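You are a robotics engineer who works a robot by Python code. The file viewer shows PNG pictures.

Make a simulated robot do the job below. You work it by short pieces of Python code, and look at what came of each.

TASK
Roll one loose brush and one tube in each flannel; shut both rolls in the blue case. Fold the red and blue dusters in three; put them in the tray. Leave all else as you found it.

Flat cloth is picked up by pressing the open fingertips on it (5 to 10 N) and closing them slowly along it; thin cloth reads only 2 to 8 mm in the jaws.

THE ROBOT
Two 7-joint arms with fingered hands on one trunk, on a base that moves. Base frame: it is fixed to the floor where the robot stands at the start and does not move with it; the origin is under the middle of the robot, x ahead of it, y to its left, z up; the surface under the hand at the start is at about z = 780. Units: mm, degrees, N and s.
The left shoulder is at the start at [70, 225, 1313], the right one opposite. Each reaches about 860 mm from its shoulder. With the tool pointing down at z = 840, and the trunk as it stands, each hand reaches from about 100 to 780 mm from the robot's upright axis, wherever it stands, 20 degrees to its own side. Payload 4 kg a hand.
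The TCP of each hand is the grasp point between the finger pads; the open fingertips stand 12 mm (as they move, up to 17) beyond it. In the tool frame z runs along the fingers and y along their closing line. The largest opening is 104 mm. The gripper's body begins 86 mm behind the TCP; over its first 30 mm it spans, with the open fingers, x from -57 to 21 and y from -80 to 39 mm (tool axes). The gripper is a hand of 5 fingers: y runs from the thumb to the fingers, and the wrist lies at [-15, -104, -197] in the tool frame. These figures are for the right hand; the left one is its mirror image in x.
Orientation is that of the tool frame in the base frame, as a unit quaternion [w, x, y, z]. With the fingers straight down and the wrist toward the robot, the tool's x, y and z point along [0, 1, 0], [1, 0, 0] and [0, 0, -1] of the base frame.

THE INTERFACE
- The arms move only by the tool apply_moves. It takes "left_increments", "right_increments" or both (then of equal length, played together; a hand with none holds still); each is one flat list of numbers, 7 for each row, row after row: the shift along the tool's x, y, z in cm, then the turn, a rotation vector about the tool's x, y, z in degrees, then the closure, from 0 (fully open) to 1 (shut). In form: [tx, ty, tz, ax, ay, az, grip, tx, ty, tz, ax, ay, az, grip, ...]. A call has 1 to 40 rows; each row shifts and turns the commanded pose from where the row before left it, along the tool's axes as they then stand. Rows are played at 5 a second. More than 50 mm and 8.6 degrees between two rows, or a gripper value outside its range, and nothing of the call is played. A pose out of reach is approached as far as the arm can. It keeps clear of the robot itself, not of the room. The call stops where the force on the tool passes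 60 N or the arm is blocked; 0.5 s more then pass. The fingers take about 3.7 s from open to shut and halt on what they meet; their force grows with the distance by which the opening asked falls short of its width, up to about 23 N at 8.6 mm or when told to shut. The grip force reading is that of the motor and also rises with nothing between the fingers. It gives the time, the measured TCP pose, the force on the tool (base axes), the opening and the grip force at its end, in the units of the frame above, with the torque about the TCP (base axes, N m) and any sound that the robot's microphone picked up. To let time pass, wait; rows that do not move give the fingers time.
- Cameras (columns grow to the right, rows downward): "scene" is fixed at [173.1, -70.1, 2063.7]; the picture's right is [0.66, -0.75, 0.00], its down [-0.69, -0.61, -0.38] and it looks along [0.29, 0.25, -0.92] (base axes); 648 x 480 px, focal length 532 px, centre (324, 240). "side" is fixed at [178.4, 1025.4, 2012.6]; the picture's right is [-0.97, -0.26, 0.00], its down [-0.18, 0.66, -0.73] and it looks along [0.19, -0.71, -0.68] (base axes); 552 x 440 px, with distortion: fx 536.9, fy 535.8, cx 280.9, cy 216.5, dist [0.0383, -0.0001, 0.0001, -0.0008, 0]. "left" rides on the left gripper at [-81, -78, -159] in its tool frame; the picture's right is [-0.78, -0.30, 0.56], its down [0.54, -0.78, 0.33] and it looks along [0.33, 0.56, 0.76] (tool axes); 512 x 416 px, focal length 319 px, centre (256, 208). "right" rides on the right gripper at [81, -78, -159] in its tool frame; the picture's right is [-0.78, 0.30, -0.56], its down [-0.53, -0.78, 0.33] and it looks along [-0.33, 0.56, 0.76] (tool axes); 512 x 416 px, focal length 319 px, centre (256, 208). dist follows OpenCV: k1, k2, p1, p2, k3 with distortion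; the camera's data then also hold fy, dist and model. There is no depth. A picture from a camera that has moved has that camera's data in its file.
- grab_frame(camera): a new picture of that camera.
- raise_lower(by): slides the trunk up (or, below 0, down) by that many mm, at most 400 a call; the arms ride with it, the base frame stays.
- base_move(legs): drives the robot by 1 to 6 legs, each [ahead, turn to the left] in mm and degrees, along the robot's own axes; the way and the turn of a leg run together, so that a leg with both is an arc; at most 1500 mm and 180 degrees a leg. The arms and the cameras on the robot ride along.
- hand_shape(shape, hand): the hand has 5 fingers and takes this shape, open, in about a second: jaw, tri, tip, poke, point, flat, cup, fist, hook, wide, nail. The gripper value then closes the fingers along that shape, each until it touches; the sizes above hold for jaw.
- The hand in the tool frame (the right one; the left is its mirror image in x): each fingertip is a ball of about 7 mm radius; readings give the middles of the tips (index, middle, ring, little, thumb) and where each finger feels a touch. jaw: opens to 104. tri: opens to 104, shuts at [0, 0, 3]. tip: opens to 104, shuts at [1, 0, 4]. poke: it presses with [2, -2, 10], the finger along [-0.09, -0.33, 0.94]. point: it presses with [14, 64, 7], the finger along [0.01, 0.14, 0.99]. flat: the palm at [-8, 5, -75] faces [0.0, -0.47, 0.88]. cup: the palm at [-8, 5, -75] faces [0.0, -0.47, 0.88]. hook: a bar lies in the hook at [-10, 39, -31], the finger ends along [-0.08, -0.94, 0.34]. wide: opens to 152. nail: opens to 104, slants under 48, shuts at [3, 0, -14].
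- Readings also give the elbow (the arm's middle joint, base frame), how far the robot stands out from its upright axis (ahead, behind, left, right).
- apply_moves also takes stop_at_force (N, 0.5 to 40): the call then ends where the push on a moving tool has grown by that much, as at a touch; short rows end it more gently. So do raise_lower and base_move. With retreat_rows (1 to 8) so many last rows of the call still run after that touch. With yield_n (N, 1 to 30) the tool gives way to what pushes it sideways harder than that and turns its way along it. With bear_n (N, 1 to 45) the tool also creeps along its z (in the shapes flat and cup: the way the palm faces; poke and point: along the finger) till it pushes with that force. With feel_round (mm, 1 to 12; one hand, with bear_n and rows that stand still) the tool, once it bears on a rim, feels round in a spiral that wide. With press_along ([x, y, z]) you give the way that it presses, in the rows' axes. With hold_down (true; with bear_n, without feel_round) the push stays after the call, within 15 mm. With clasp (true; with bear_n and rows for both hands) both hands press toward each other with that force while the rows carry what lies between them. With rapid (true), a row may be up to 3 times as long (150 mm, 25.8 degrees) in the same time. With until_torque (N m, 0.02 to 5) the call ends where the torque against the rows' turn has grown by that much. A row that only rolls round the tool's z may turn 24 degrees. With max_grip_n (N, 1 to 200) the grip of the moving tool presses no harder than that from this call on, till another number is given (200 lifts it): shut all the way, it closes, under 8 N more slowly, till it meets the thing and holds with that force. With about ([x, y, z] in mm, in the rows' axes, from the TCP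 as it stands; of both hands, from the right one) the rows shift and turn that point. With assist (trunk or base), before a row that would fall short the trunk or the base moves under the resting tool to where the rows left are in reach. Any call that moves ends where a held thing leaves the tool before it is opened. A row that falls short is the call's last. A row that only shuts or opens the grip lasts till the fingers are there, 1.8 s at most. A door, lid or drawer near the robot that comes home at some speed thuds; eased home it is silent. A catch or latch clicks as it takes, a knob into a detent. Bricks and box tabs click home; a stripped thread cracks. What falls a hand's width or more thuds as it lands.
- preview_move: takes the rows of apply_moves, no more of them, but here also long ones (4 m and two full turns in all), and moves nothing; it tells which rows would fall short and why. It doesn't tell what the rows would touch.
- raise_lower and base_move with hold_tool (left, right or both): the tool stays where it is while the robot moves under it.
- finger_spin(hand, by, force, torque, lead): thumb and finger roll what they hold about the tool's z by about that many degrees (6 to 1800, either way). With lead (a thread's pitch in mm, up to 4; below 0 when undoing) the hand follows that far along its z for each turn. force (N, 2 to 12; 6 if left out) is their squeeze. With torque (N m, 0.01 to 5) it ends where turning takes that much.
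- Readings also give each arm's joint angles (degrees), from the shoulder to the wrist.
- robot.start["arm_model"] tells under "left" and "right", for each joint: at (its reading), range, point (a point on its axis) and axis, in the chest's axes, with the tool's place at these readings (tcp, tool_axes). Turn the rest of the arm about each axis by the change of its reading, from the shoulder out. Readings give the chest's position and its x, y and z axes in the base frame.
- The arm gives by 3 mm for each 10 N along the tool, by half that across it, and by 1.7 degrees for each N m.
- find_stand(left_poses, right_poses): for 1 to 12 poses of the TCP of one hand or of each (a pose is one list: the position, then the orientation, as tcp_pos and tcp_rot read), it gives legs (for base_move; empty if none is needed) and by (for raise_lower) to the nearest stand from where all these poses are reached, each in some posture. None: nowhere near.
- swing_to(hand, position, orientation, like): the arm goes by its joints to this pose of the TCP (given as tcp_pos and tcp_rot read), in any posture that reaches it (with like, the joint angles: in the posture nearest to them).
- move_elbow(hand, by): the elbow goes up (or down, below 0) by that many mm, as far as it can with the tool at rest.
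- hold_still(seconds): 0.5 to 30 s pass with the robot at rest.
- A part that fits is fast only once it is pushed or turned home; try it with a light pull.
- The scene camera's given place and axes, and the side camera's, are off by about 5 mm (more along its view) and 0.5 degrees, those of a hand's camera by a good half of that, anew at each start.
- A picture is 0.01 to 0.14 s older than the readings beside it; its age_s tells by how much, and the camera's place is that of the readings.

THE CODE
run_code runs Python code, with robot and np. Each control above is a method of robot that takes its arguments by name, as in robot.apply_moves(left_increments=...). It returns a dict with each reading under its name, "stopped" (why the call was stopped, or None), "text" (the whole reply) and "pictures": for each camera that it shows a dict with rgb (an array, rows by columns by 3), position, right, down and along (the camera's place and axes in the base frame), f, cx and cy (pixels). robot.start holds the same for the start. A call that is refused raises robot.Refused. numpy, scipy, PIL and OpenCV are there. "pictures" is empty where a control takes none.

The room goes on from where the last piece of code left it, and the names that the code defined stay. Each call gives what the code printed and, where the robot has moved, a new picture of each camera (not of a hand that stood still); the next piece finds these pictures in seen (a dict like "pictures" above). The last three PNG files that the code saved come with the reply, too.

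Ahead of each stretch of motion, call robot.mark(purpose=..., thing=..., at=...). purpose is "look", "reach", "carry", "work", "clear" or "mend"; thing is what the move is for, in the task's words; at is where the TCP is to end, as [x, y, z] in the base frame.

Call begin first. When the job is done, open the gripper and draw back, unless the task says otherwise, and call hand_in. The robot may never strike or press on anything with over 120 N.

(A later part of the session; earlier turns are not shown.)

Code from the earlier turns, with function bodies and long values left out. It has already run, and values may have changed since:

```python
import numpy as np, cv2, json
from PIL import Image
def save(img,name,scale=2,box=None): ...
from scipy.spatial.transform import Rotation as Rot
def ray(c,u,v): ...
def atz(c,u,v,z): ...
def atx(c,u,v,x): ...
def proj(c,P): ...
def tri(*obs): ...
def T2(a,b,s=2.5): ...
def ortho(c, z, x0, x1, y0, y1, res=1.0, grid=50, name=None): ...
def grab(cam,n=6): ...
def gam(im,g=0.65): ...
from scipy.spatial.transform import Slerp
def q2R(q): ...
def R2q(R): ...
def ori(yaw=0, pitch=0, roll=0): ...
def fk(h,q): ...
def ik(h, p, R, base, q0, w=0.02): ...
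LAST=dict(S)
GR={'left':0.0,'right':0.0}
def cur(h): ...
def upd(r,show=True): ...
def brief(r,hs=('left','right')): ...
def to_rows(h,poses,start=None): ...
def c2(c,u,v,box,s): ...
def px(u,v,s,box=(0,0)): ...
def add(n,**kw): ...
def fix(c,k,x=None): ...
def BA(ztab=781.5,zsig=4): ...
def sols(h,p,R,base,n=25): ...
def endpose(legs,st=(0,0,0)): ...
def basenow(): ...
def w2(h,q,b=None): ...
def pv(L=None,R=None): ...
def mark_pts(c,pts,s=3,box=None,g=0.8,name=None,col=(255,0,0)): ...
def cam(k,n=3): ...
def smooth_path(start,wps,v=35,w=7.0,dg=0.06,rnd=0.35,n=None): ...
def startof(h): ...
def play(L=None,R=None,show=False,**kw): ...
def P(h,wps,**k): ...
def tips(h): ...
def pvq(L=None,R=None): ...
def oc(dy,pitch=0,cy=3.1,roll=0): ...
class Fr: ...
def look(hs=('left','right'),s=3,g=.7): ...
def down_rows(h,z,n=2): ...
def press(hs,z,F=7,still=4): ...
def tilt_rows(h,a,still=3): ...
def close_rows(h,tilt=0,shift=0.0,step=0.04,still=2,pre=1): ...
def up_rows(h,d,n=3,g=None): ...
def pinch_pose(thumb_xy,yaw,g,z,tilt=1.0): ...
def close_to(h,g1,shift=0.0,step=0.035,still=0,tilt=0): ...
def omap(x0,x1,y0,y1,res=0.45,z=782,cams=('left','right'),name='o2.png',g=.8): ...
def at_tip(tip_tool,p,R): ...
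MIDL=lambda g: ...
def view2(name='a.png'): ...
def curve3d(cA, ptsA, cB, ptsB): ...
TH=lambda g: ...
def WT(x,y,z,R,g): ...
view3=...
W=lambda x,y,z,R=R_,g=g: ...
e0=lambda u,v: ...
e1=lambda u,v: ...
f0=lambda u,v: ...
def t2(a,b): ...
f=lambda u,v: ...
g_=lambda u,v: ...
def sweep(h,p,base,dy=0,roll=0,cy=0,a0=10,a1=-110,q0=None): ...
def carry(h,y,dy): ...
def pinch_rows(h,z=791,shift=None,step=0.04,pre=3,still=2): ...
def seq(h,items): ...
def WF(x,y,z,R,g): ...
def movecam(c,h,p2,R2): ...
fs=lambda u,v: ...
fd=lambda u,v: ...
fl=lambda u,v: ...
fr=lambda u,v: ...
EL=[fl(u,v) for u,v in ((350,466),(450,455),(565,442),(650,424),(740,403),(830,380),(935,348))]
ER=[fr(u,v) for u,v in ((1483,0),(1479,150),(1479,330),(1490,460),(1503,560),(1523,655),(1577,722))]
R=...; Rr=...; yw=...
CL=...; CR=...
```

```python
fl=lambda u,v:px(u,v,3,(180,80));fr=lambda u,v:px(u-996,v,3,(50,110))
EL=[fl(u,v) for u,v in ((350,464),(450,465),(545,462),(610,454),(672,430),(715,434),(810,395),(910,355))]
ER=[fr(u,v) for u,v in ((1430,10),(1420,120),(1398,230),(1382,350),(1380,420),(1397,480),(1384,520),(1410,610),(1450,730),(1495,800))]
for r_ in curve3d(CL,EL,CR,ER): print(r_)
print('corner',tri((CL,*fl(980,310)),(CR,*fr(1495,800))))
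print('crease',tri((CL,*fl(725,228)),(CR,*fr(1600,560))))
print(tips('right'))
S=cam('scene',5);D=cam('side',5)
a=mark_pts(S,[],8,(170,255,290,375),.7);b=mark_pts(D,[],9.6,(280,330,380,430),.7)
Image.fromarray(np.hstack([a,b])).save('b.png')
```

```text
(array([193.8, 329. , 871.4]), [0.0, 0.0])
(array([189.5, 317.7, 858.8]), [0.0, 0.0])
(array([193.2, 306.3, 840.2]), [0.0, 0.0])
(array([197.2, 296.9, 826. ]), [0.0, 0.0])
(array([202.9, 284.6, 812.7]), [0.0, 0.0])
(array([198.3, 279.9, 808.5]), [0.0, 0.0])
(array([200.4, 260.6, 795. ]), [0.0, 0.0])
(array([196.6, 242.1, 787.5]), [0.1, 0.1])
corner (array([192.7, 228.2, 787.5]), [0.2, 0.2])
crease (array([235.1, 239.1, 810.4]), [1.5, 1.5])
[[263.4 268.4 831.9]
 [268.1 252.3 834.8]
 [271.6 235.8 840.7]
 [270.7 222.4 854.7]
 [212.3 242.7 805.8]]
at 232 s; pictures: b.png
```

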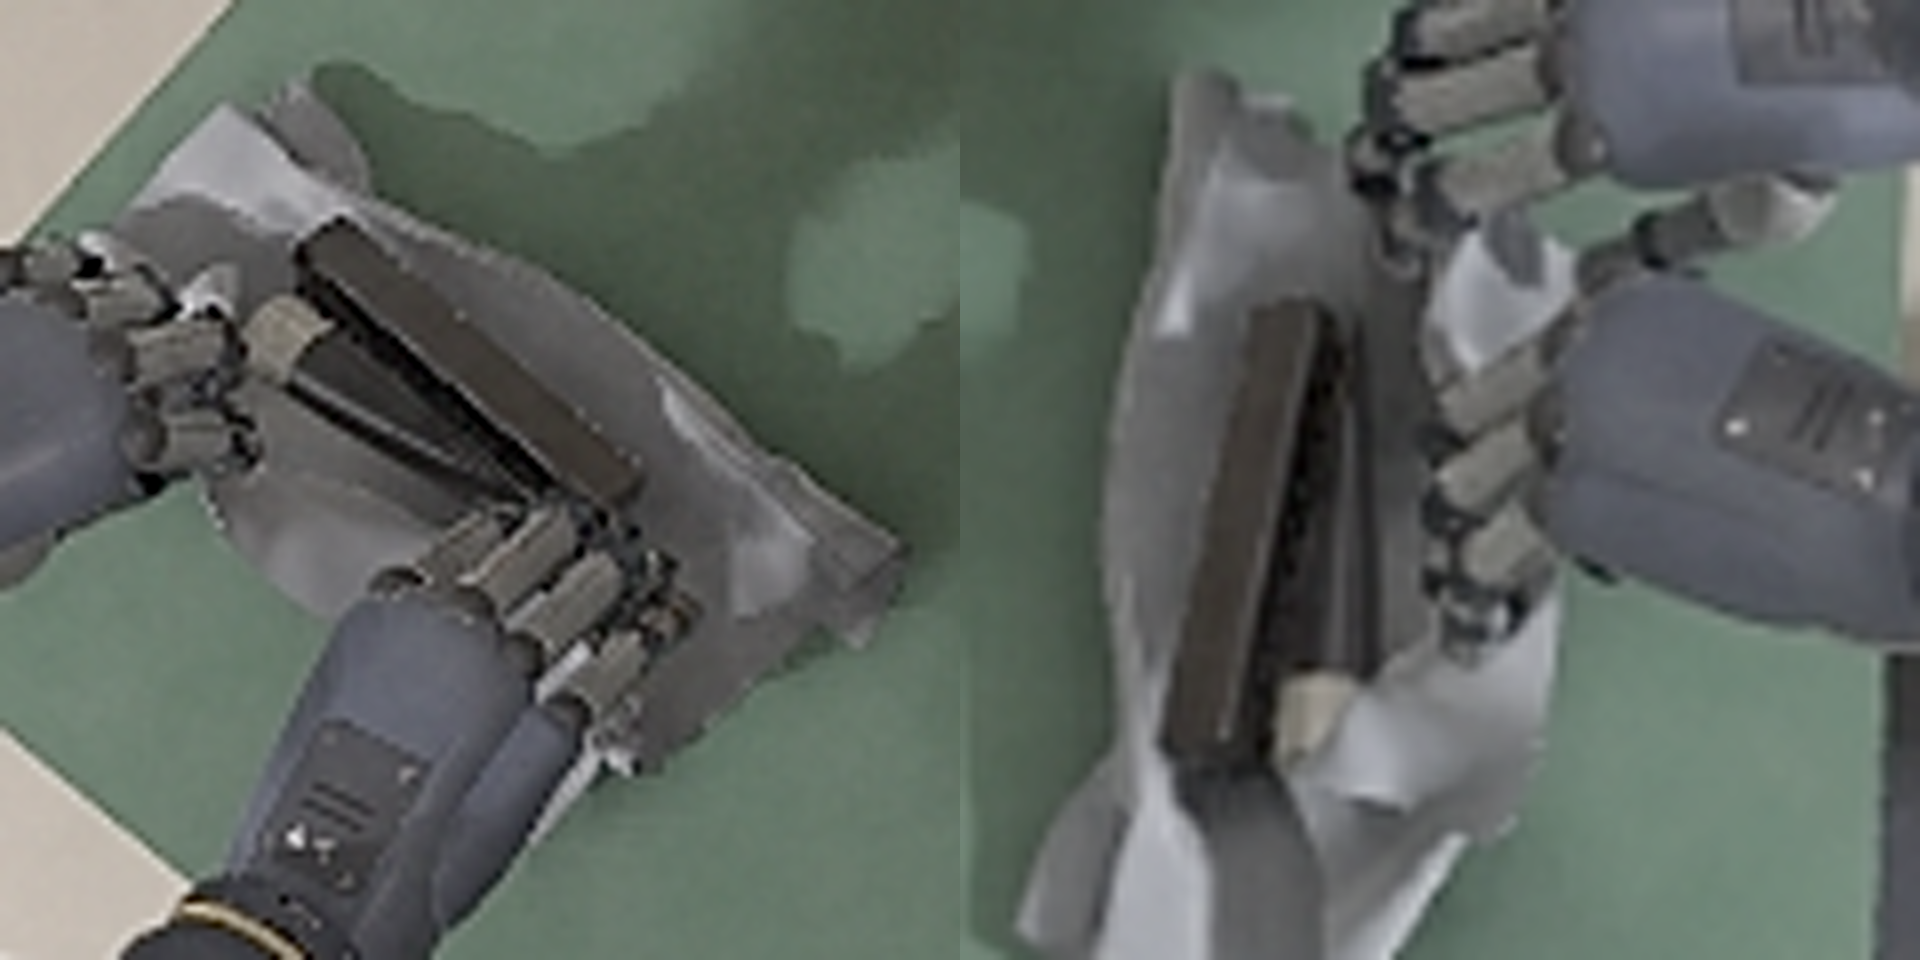

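```python
robot.mark(purpose='mend',thing='near edge of the grey flannel',at=[222,280,818])
Rr=oc(19,30,0)
R=P('right',[WT(186,250,811,Rr,.56),WT(185,277,794,Rr,.56)],n=7)
R+=[WT(195,279,792,Rr,.56),WT(206,279,792,Rr,.56),WT(214,279,796,Rr,.58),WT(218,279,804,Rr,.64),WT(219,279,811,Rr,.71),WT(219,279,814,Rr,.78),WT(219,279,815,Rr,.85),WT(219,279,816,Rr,.92),WT(219,279,816,Rr,1)]
R+=[R[-1]]*3
if pvq(None,R):
    play(None,R)
    print(LAST['right_fingertips'])
    CL=cam('left',2);CR=cam('right',2)
    a=mark_pts(CL,[],3,(180,80,512,380),.6);b=mark_pts(CR,[],3,(50,110,350,410),.7)
    Image.fromarray(np.hstack([a,b])).save('a.png')
```

```text
PREVIEW 19 every row is in reach
t 236.4 stopped None
  right [224.4, 280.9, 821.8] F [0.8, 0.6, 1.1] gap 0.0 gf 22.8 q [17.0, -4.6, -88.6, 78.0, -49.7, -76.6, 81.0]
   err right [ 0.3 -0.7 -0.6] 0.2
    ['left_mean force: [-0.35, 0.41, -0.36]', 'right_mean force: [0.78, 0.66, 1.14]', "right joints allow a turn about the tool's z of: [0.0, -150.0]"]
[[5.3, 3.6, 3.7], [-11.1, 3.6, 3.1], [-28.7, 0.0, 0.1], [-43.2, 1.5, -12.0], [-0.9, -6.9, 3.8]]
at 237 s; pictures: scene, right, side, a.png
```

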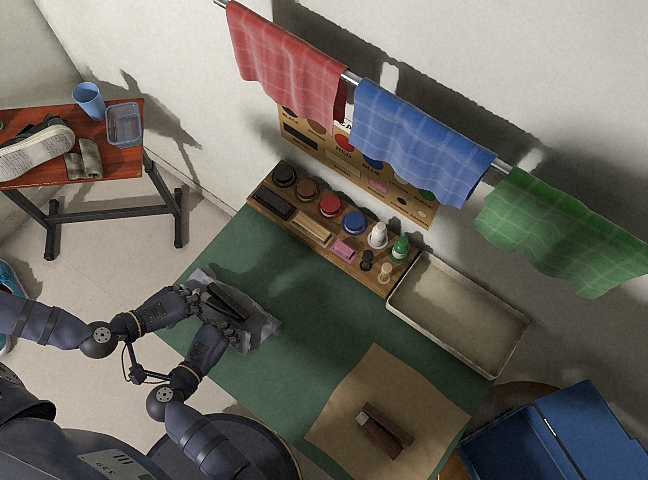

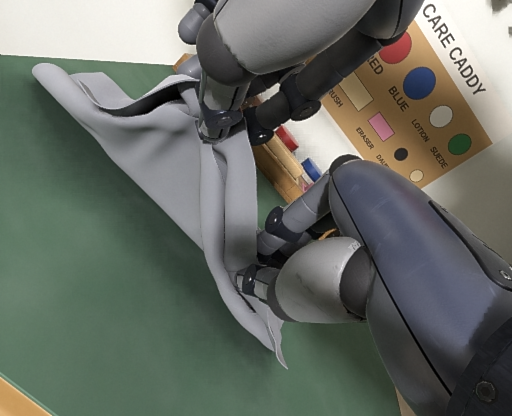

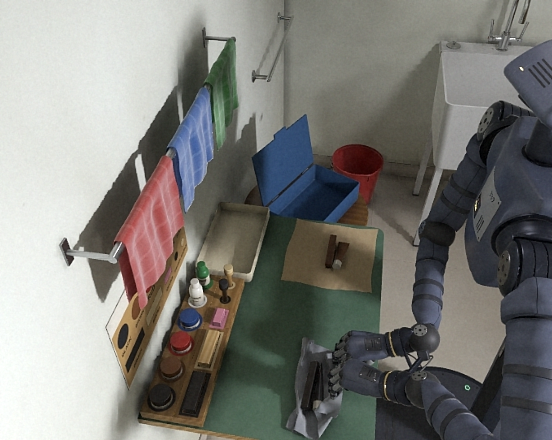

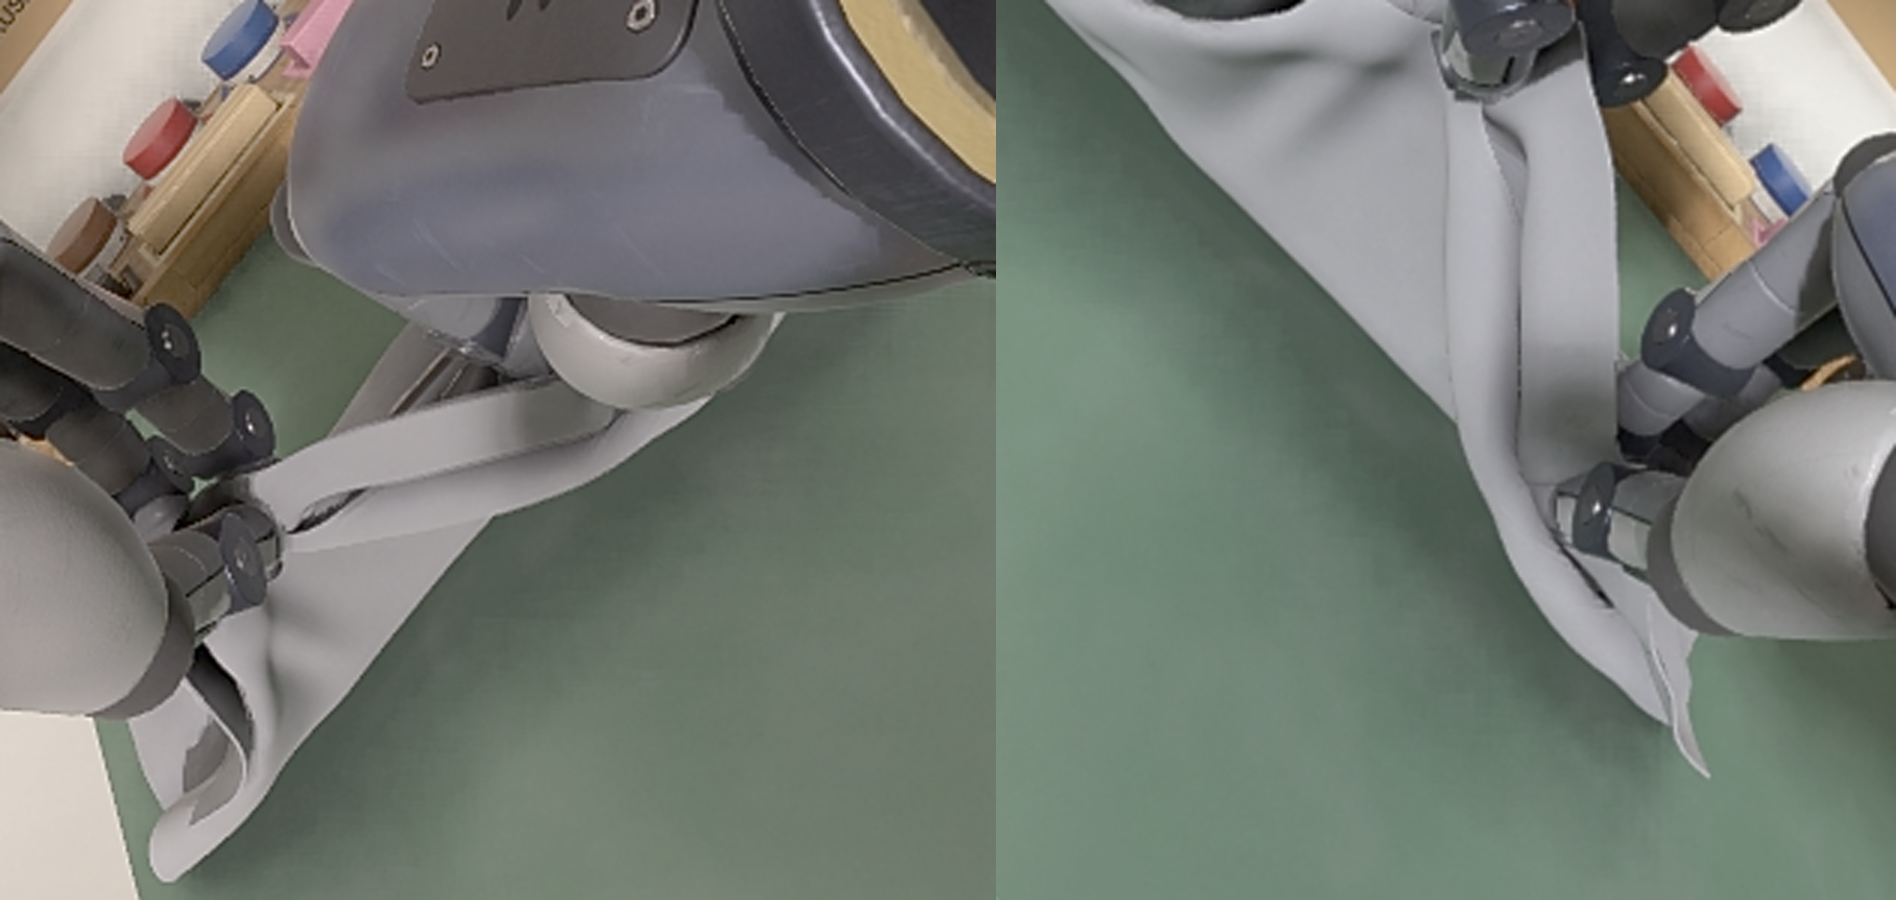

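```python
robot.mark(purpose='work',thing='fold the grey flannel over the brush and tube',at=[324,360,812])
Lw=[((213,360,866),8),((243,361,868),-10),((285,361,852),-25),((315,361,826),-33),((324,361,812),-36)]
Rw=[((222,277,836),29),((246,271,856),23),((287,269,846),13),((316,269,822),3),((325,269,811),0)]
def dense(h,wps,k=3):
    p,R=startof(h);K=[(p,R,GR[h])]+wps;out=[]
    for a,b in zip(K,K[1:]):
        sl=Slerp([0,1],Rot.concatenate([a[1],b[1]]))
        for i in range(1,k+1):
            t=i/k;out.append((np.array(a[0],float)*(1-t)+np.array(b[0],float)*t,sl(t),a[2]*(1-t)+b[2]*t))
    return out
L=dense('left',[(p,oc(-15,a,0),1) for p,a in Lw]);R=dense('right',[(p,oc(19,a,0),1) for p,a in Rw])
if pvq(L,R):
    play(L,R)
    CL=cam('left',2);CR=cam('right',2)
    a=mark_pts(CL,[],2.6,(150,60,512,416),.6);b=mark_pts(CR,[],2.6,(0,60,360,416),.7)
    Image.fromarray(np.hstack([a,b])).save('a.png')
    S=cam('scene',4);D=cam('side',4)
    a=mark_pts(S,[],8,(170,255,290,375),.7);b=mark_pts(D,[],9.6,(280,340,380,440),.7)
    Image.fromarray(np.hstack([a,b])).save('b.png')
```

```text
PREVIEW 15 every row is in reach
t 240.2 stopped None
  left [324.9, 361.7, 812.8] F [-3.5, 1.9, 0.9] gap 0.9 gf 23.2 q [48.7, 40.5, -74.8, 75.1, 70.7, -65.6, 16.2]
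  right [324.8, 267.8, 809.9] F [-0.5, 0.2, 0.9] gap 0.0 gf 22.4 q [41.1, -2.4, -84.5, 72.0, 6.3, -66.0, 70.7]
   err left [0.9 0.7 0.8] 0.5
   err right [-0.2 -1.2 -1.1] 0.2
    ["left joints allow a turn about the tool's z of: [60.0, -120.0]", "right joints allow a turn about the tool's z of: [20.0, -60.0]"]
at 240 s; pictures: scene, right, left, side, a.png, b.png
```

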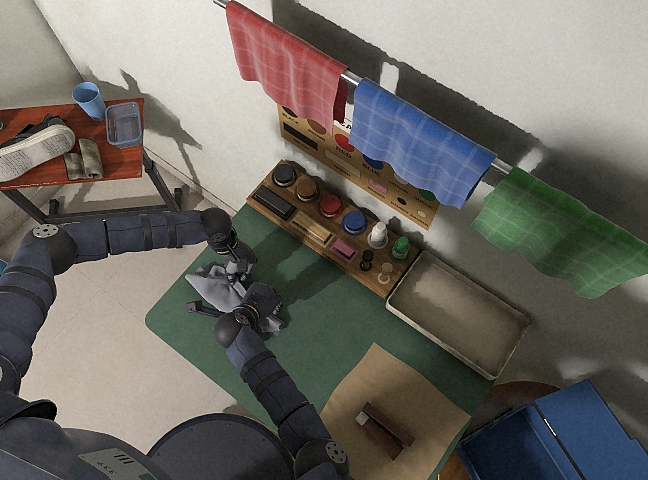

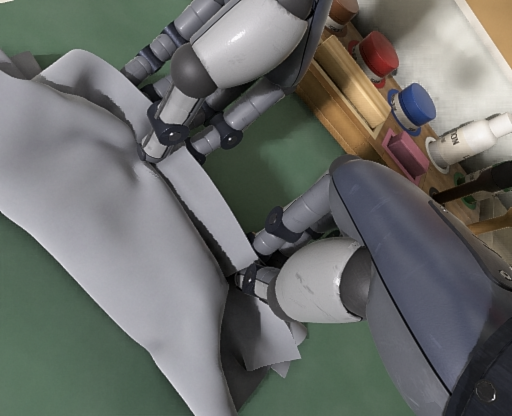

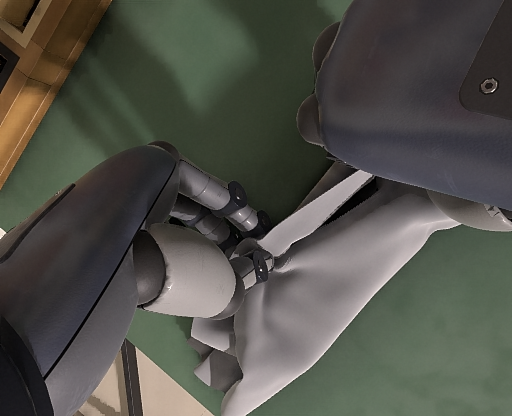

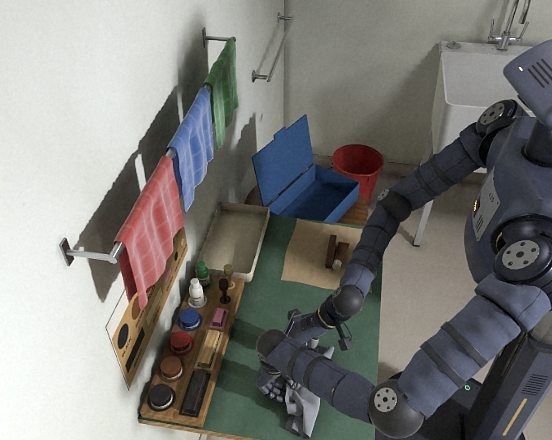

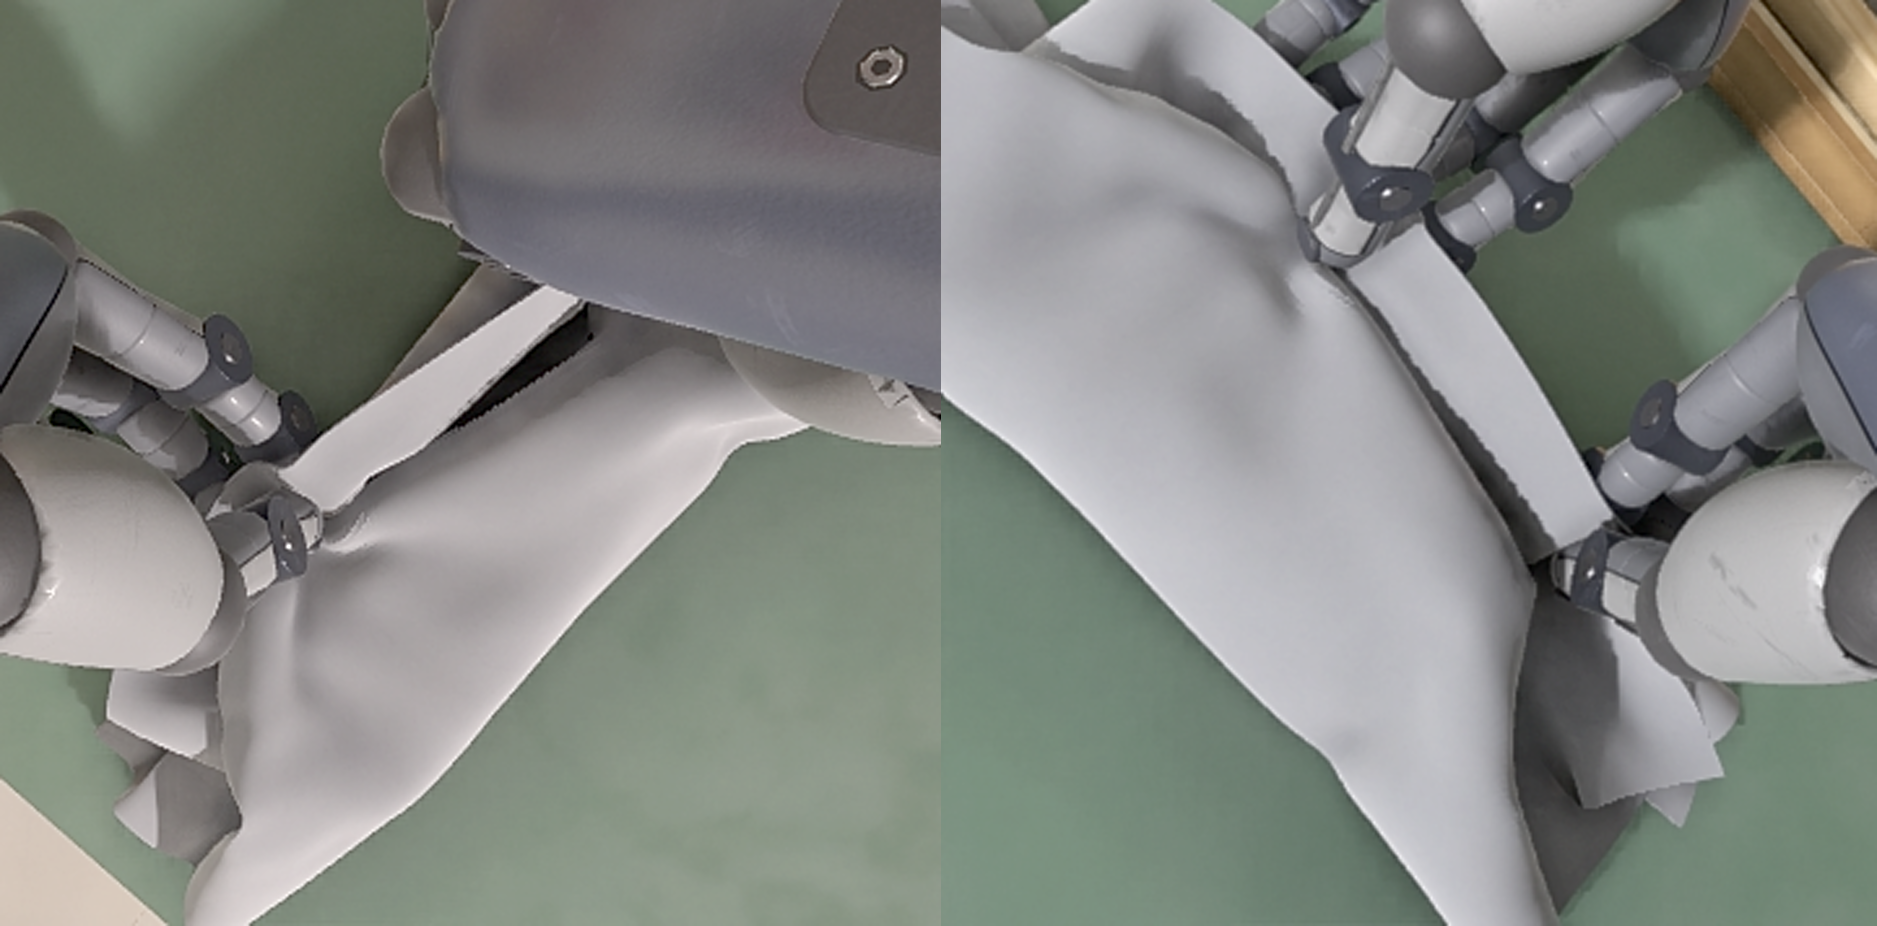

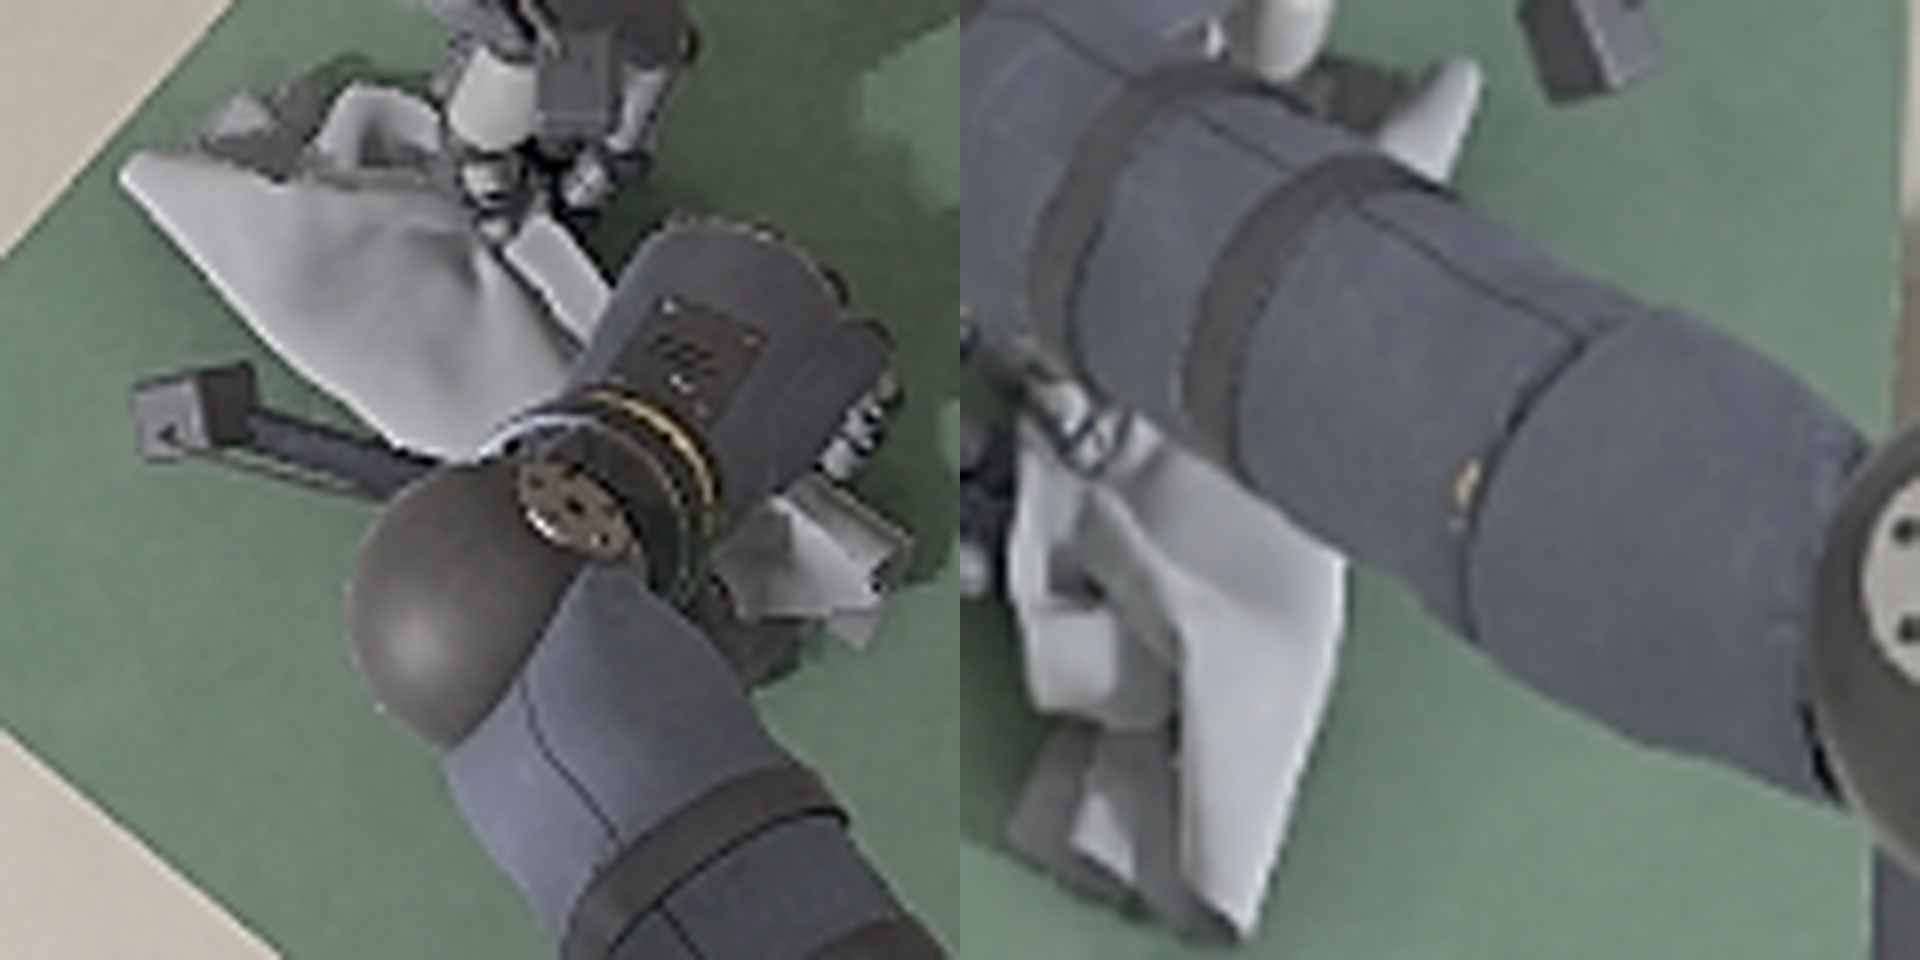

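```python
robot.mark(purpose='clear',thing='grey flannel',at=[330,390,865])
A=oc(-15,-36,0);B=oc(19,0,0)
L=[WT(*(tips('left')[4]+[0,0,2]).tolist(),A,g) for g in ()]
pL=np.array([324,361,812.]);pR=np.array([325,269,811.])
L=[(pL+[1,0,1],A,.92),(pL+[2,0,2],A,.84),(pL+[3,0,3],A,.78),(pL+[10,0,4],A,.74),(pL+[22,0,7],A,.72),(pL+[32,2,16],A,.7)]
R=[(pR+[1,0,0],B,.92),(pR+[3,1,0],B,.84),(pR+[6,2,1],B,.78),(pR+[12,3,6],B,.74),(pR+[20,2,14],B,.72),(pR+[26,0,26],B,.7)]
L+=smooth_path(L[-1],[((340,385,865),oc(-13,-15,0),.62),((262,436,858),oc(-9,15,0),.55)],n=11)
R+=smooth_path(R[-1],[((330,250,868),oc(14,8,0),.62),((262,232,858),oc(9,15,0),.55)],n=11)
if pvq(L,R):
    play(L,R)
    CL=cam('left',3);CR=cam('right',3)
    a=mark_pts(CL,[],2.6,(180,40,512,400),.6);b=mark_pts(CR,[],2.6,(0,40,332,400),.7)
    Image.fromarray(np.hstack([a,b])).save('a.png')
    S=cam('scene',4);D=cam('side',4)
    a=mark_pts(S,[],8,(170,250,290,370),.7);b=mark_pts(D,[],8.73,(275,330,375,440),.7)
    Image.fromarray(np.hstack([a,b[:960]])).save('b.png')
```

```text
PREVIEW 17 every row is in reach
t 244.0 stopped None
  left [263.1, 437.0, 858.9] F [1.0, 1.1, 0.1] gap 45.2 gf 0.1 q [5.4, 72.3, -54.9, 114.9, -20.2, -30.6, 85.8]
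  right [261.6, 231.3, 856.7] F [0.9, 0.3, 1.3] gap 46.1 gf 0.2 q [39.1, 2.4, -96.5, 93.6, -12.7, -90.4, 91.2]
   err left [1.1 1.  0.9] 0.4
   err right [-0.4 -0.7 -1.3] 0.6
    ["left joints allow a turn about the tool's z of: [30.0, -150.0]", "right joints allow a turn about the tool's z of: [30.0, -100.0]"]
at 244 s; pictures: scene, right, left, side, a.png, b.png
```

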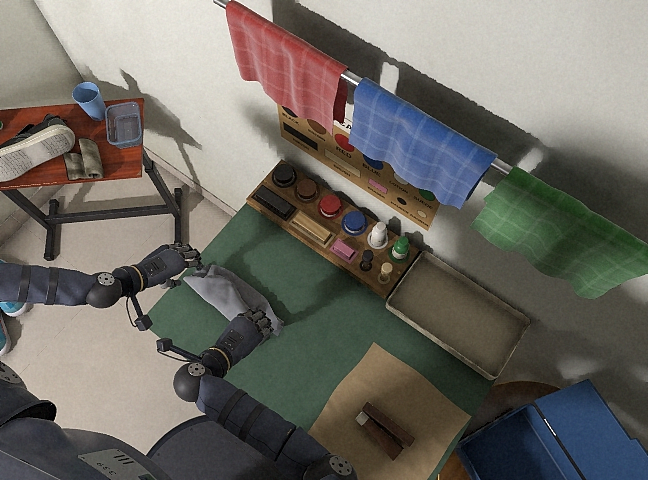

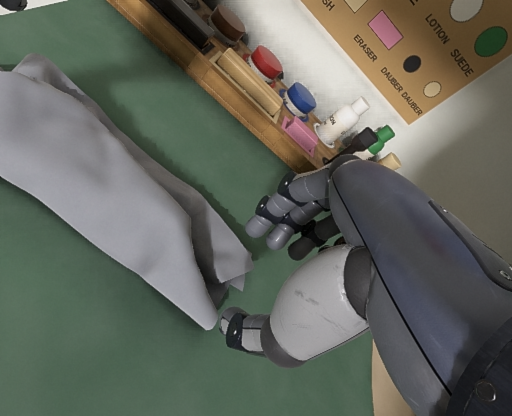

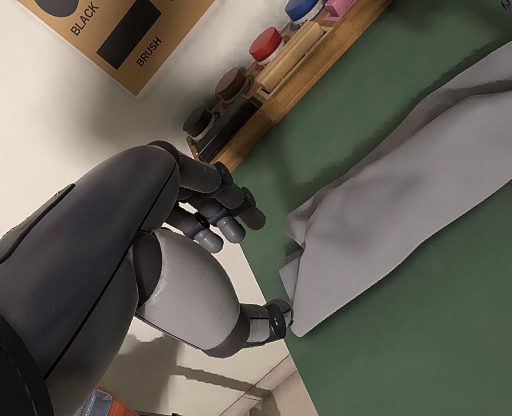

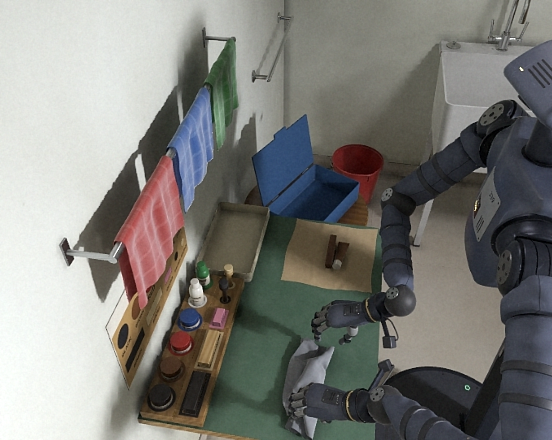

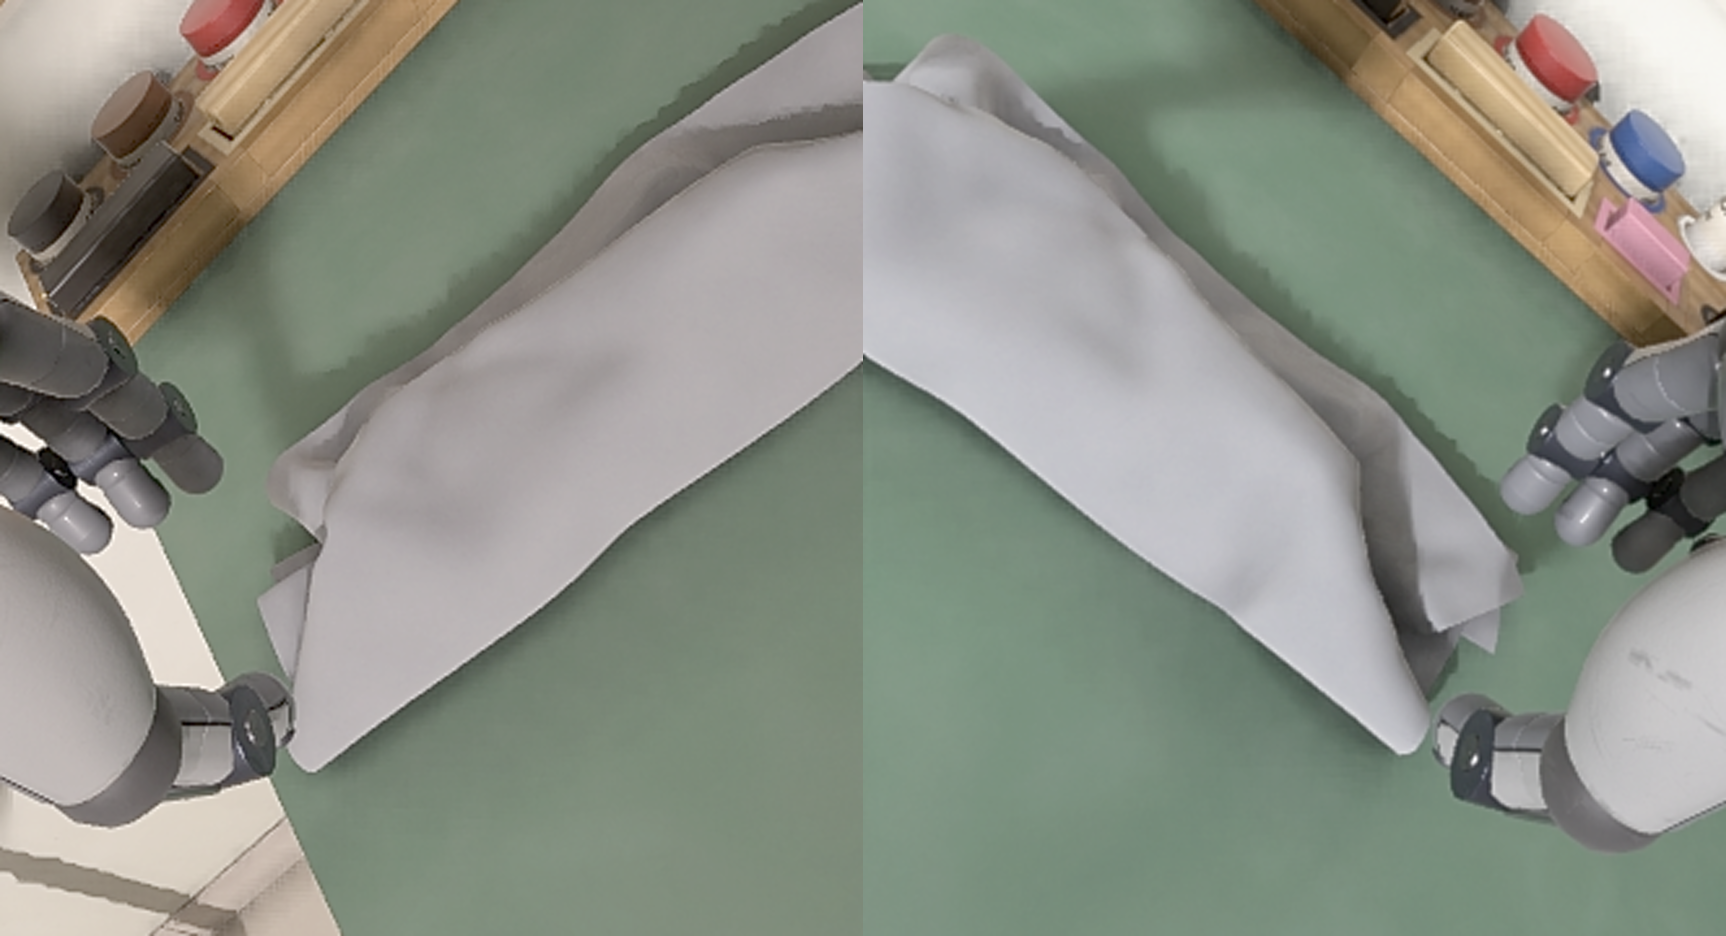

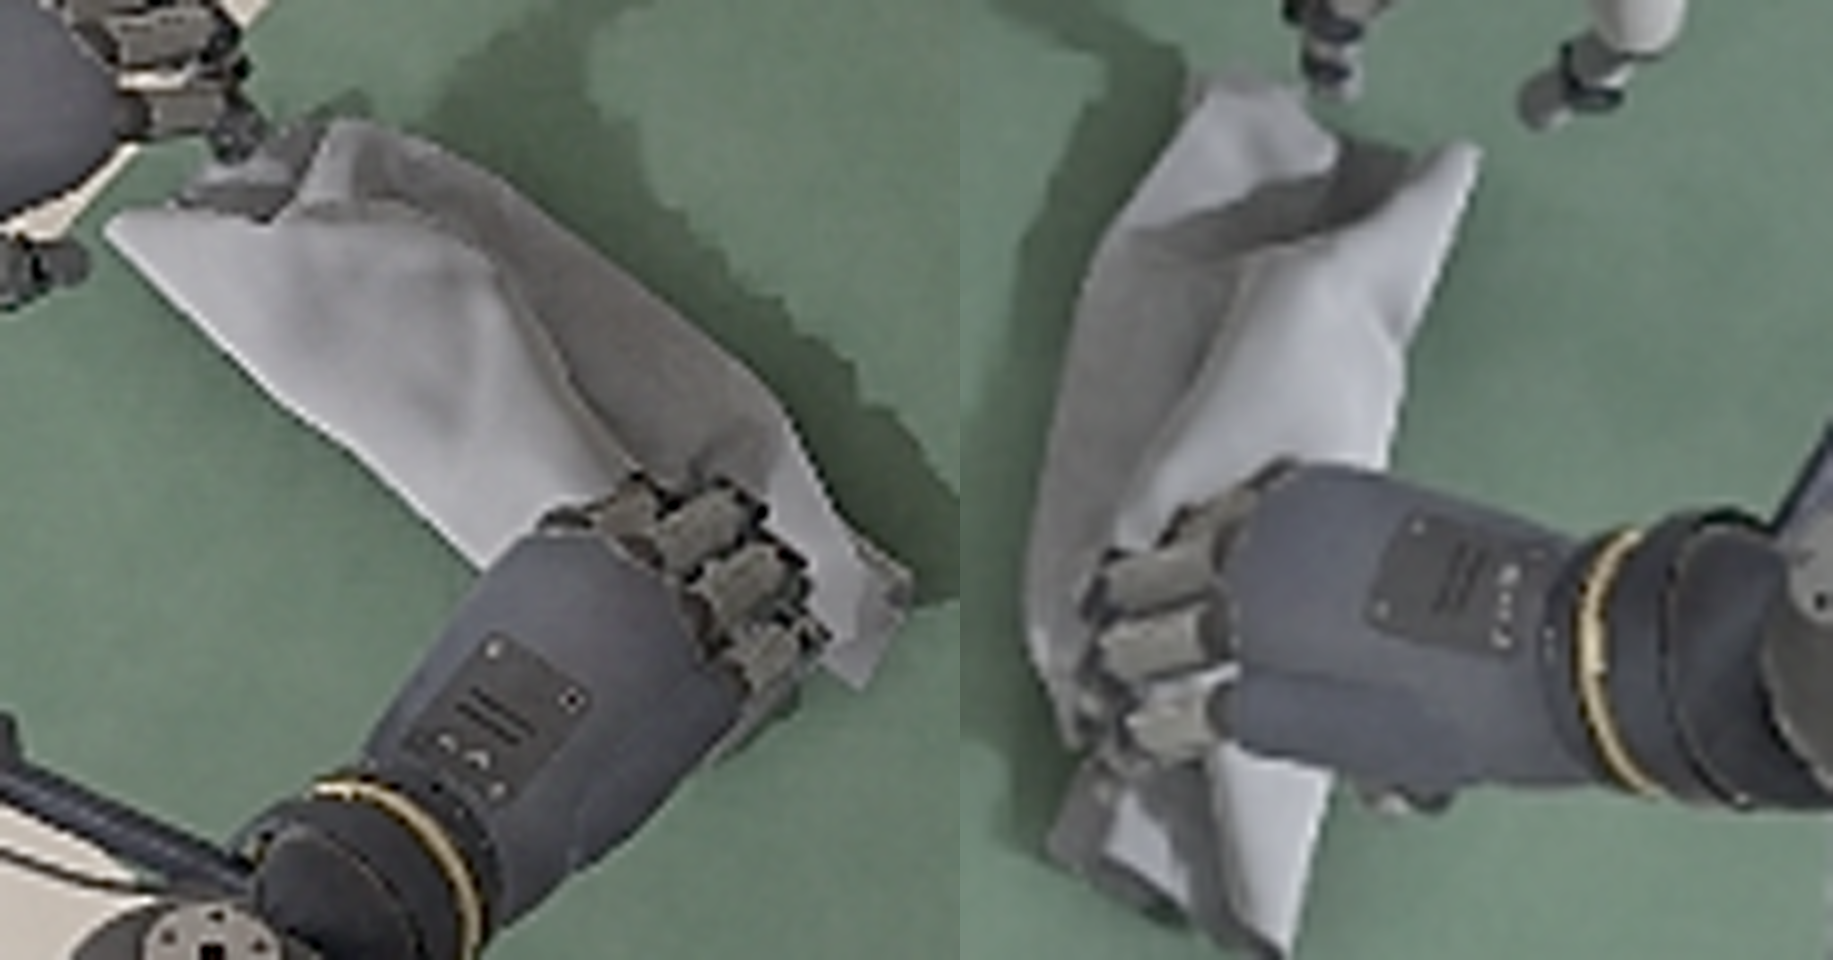

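```python
ims=[gam(ortho(c,800,220,380,180,480,0.5,grid=20),.7) for c in (CL,CR,S)]
Image.fromarray(np.hstack(ims)).save('a.png')
fl=lambda u,v:px(u,v,2.6,(180,40));fr=lambda u,v:px(u-863,v,2.6,(0,40));fs=lambda u,v:px(u,v,8,(170,250))
CS=[fs(u,v) for u,v in ((330,205),(400,208),(470,248),(520,305),(565,375),(625,465))]
for r_ in curve3d(CL,[fl(u,v) for u,v in ((370,415),(420,370),(520,305),(600,245),(680,192))],S,CS): print('step',r_)
ES=[fs(u,v) for u,v in ((400,128),(500,182),(600,265),(700,338),(775,400),(835,520))]
for r_ in curve3d(CL,[fl(u,v) for u,v in ((380,380),(450,328),(540,255),(620,165),(700,108))],S,ES): print('edge',r_)
```

```text
step (array([320.6, 389.7, 811.5]), [0.1, 0.1])
step (array([325. , 369.7, 807.8]), [0.0, 0.0])
step (array([319.8, 336.5, 806.4]), [0.0, 0.0])
step (array([313.5, 311.6, 810.1]), [0.0, 0.0])
step (array([308.3, 290. , 811.1]), [0.0, 0.0])
edge (array([348.2, 381.6, 794.4]), [0.0, 0.0])
edge (array([349.8, 353.2, 789.9]), [0.0, 0.0])
edge (array([353.5, 316.1, 784.8]), [0.0, 0.0])
edge (array([354.3, 281.3, 790.7]), [0.0, 0.0])
edge (array([348.2, 256.5, 792.4]), [0.1, 0.1])
at 244 s; pictures: a.png
```

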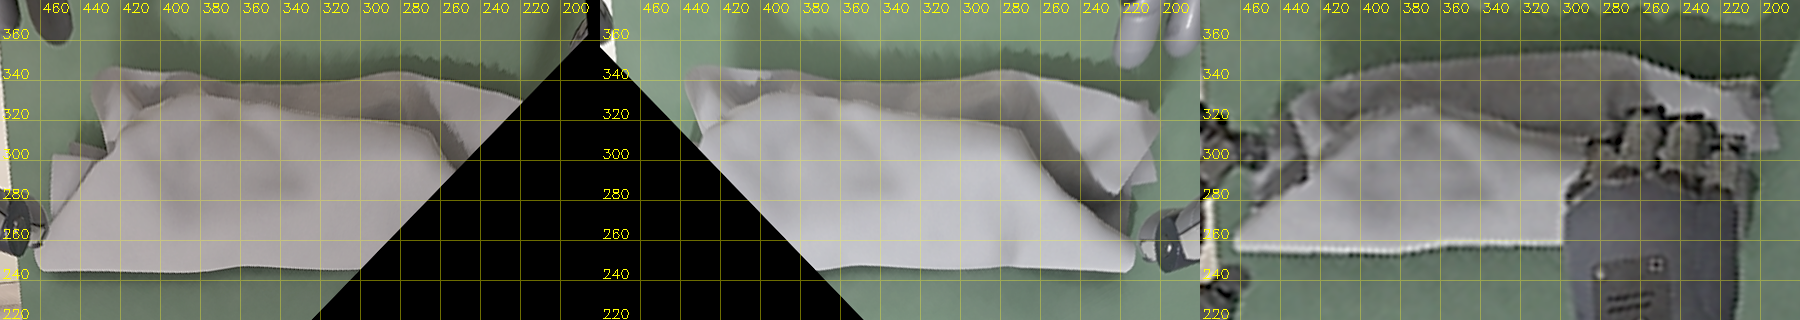

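```python
def foldpinch(y,dy):
    A=oc(dy,17,0)
    app=[WT(236,y,812,A,.62),WT(240,y,791,A,.64)]
    cl=[WT(243,y,790.5,A,.68),WT(246,y,790.5,A,.73),WT(249,y,790.5,A,.78),WT(251,y,790.5,A,.83),WT(252,y,790.5,A,.88),WT(253,y,791,A,.93),WT(253,y,791,A,1)]
    return app,cl+[cl[-1]]*3
def rollpath(y,dy,aend):
    return [((x,y,z),oc(dy,a,0),1) for x,z,a in ((261,820,15),(275,842,10),(305,850,0),(340,844,aend*.4),(372,829,aend*.75),(402,806,aend))]
aL,cL=foldpinch(432,-10);aR,cR=foldpinch(236,10)
L=P('left',aL,n=7)+cL;R=P('right',aR,n=7)+cR
for ae in (-40,-30,-20):
    if pvq(L+rollpath(431,-10,ae),R+rollpath(237,10,ae)): break
print(ae)
robot.mark(purpose='reach',thing='near fold of the grey flannel',at=[260,431,796])
play(L,R)
print(LAST['left_fingertips'],LAST['right_fingertips'])
view3()
```

```text
PREVIEW 23 right hand would fall short: row 23 (row 23: the arm is stretched; short by 20.0 mm and 5.0 degrees; the last pose is in reach with the trunk moved by -100.0 mm; with assist the robot looks for a place from which the rows are in reach)
PREVIEW 23 every row is in reach
-30
t 248.2 stopped None
  left [260.4, 432.3, 797.1] F [0.3, 1.5, -0.4] gap 3.2 gf 23.2 q [0.0, 62.7, -52.7, 103.4, -37.6, -26.4, 94.7]
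  right [259.0, 236.4, 795.0] F [1.1, 1.8, 1.4] gap 6.1 gf 23.6 q [35.4, -0.1, -100.7, 81.2, -18.1, -82.4, 97.2]
   err left [0.7 1.7 0.9] 0.3
   err right [-0.7 -1.  -1.2] 0.7
    ['left_mean force: [0.43, 1.39, -0.48]', 'right_mean force: [1.05, 1.79, 1.26]', "left joints allow a turn about the tool's z of: [280.0, -190.0]", "right joints allow a turn about the tool's z of: [20.0, -100.0]"]
[[-10.8, 7.7, 3.8], [10.2, 6.9, 3.4], [28.0, 3.3, 1.3], [42.7, 4.8, -12.4], [-1.3, -1.0, -0.2]] [[6.6, 10.8, 4.5], [-10.4, 7.2, 2.5], [-27.0, 5.7, 0.3], [-42.2, 7.8, -11.5], [0.6, 1.4, -1.9]]
at 248 s; pictures: scene, right, left, side, a.png
```

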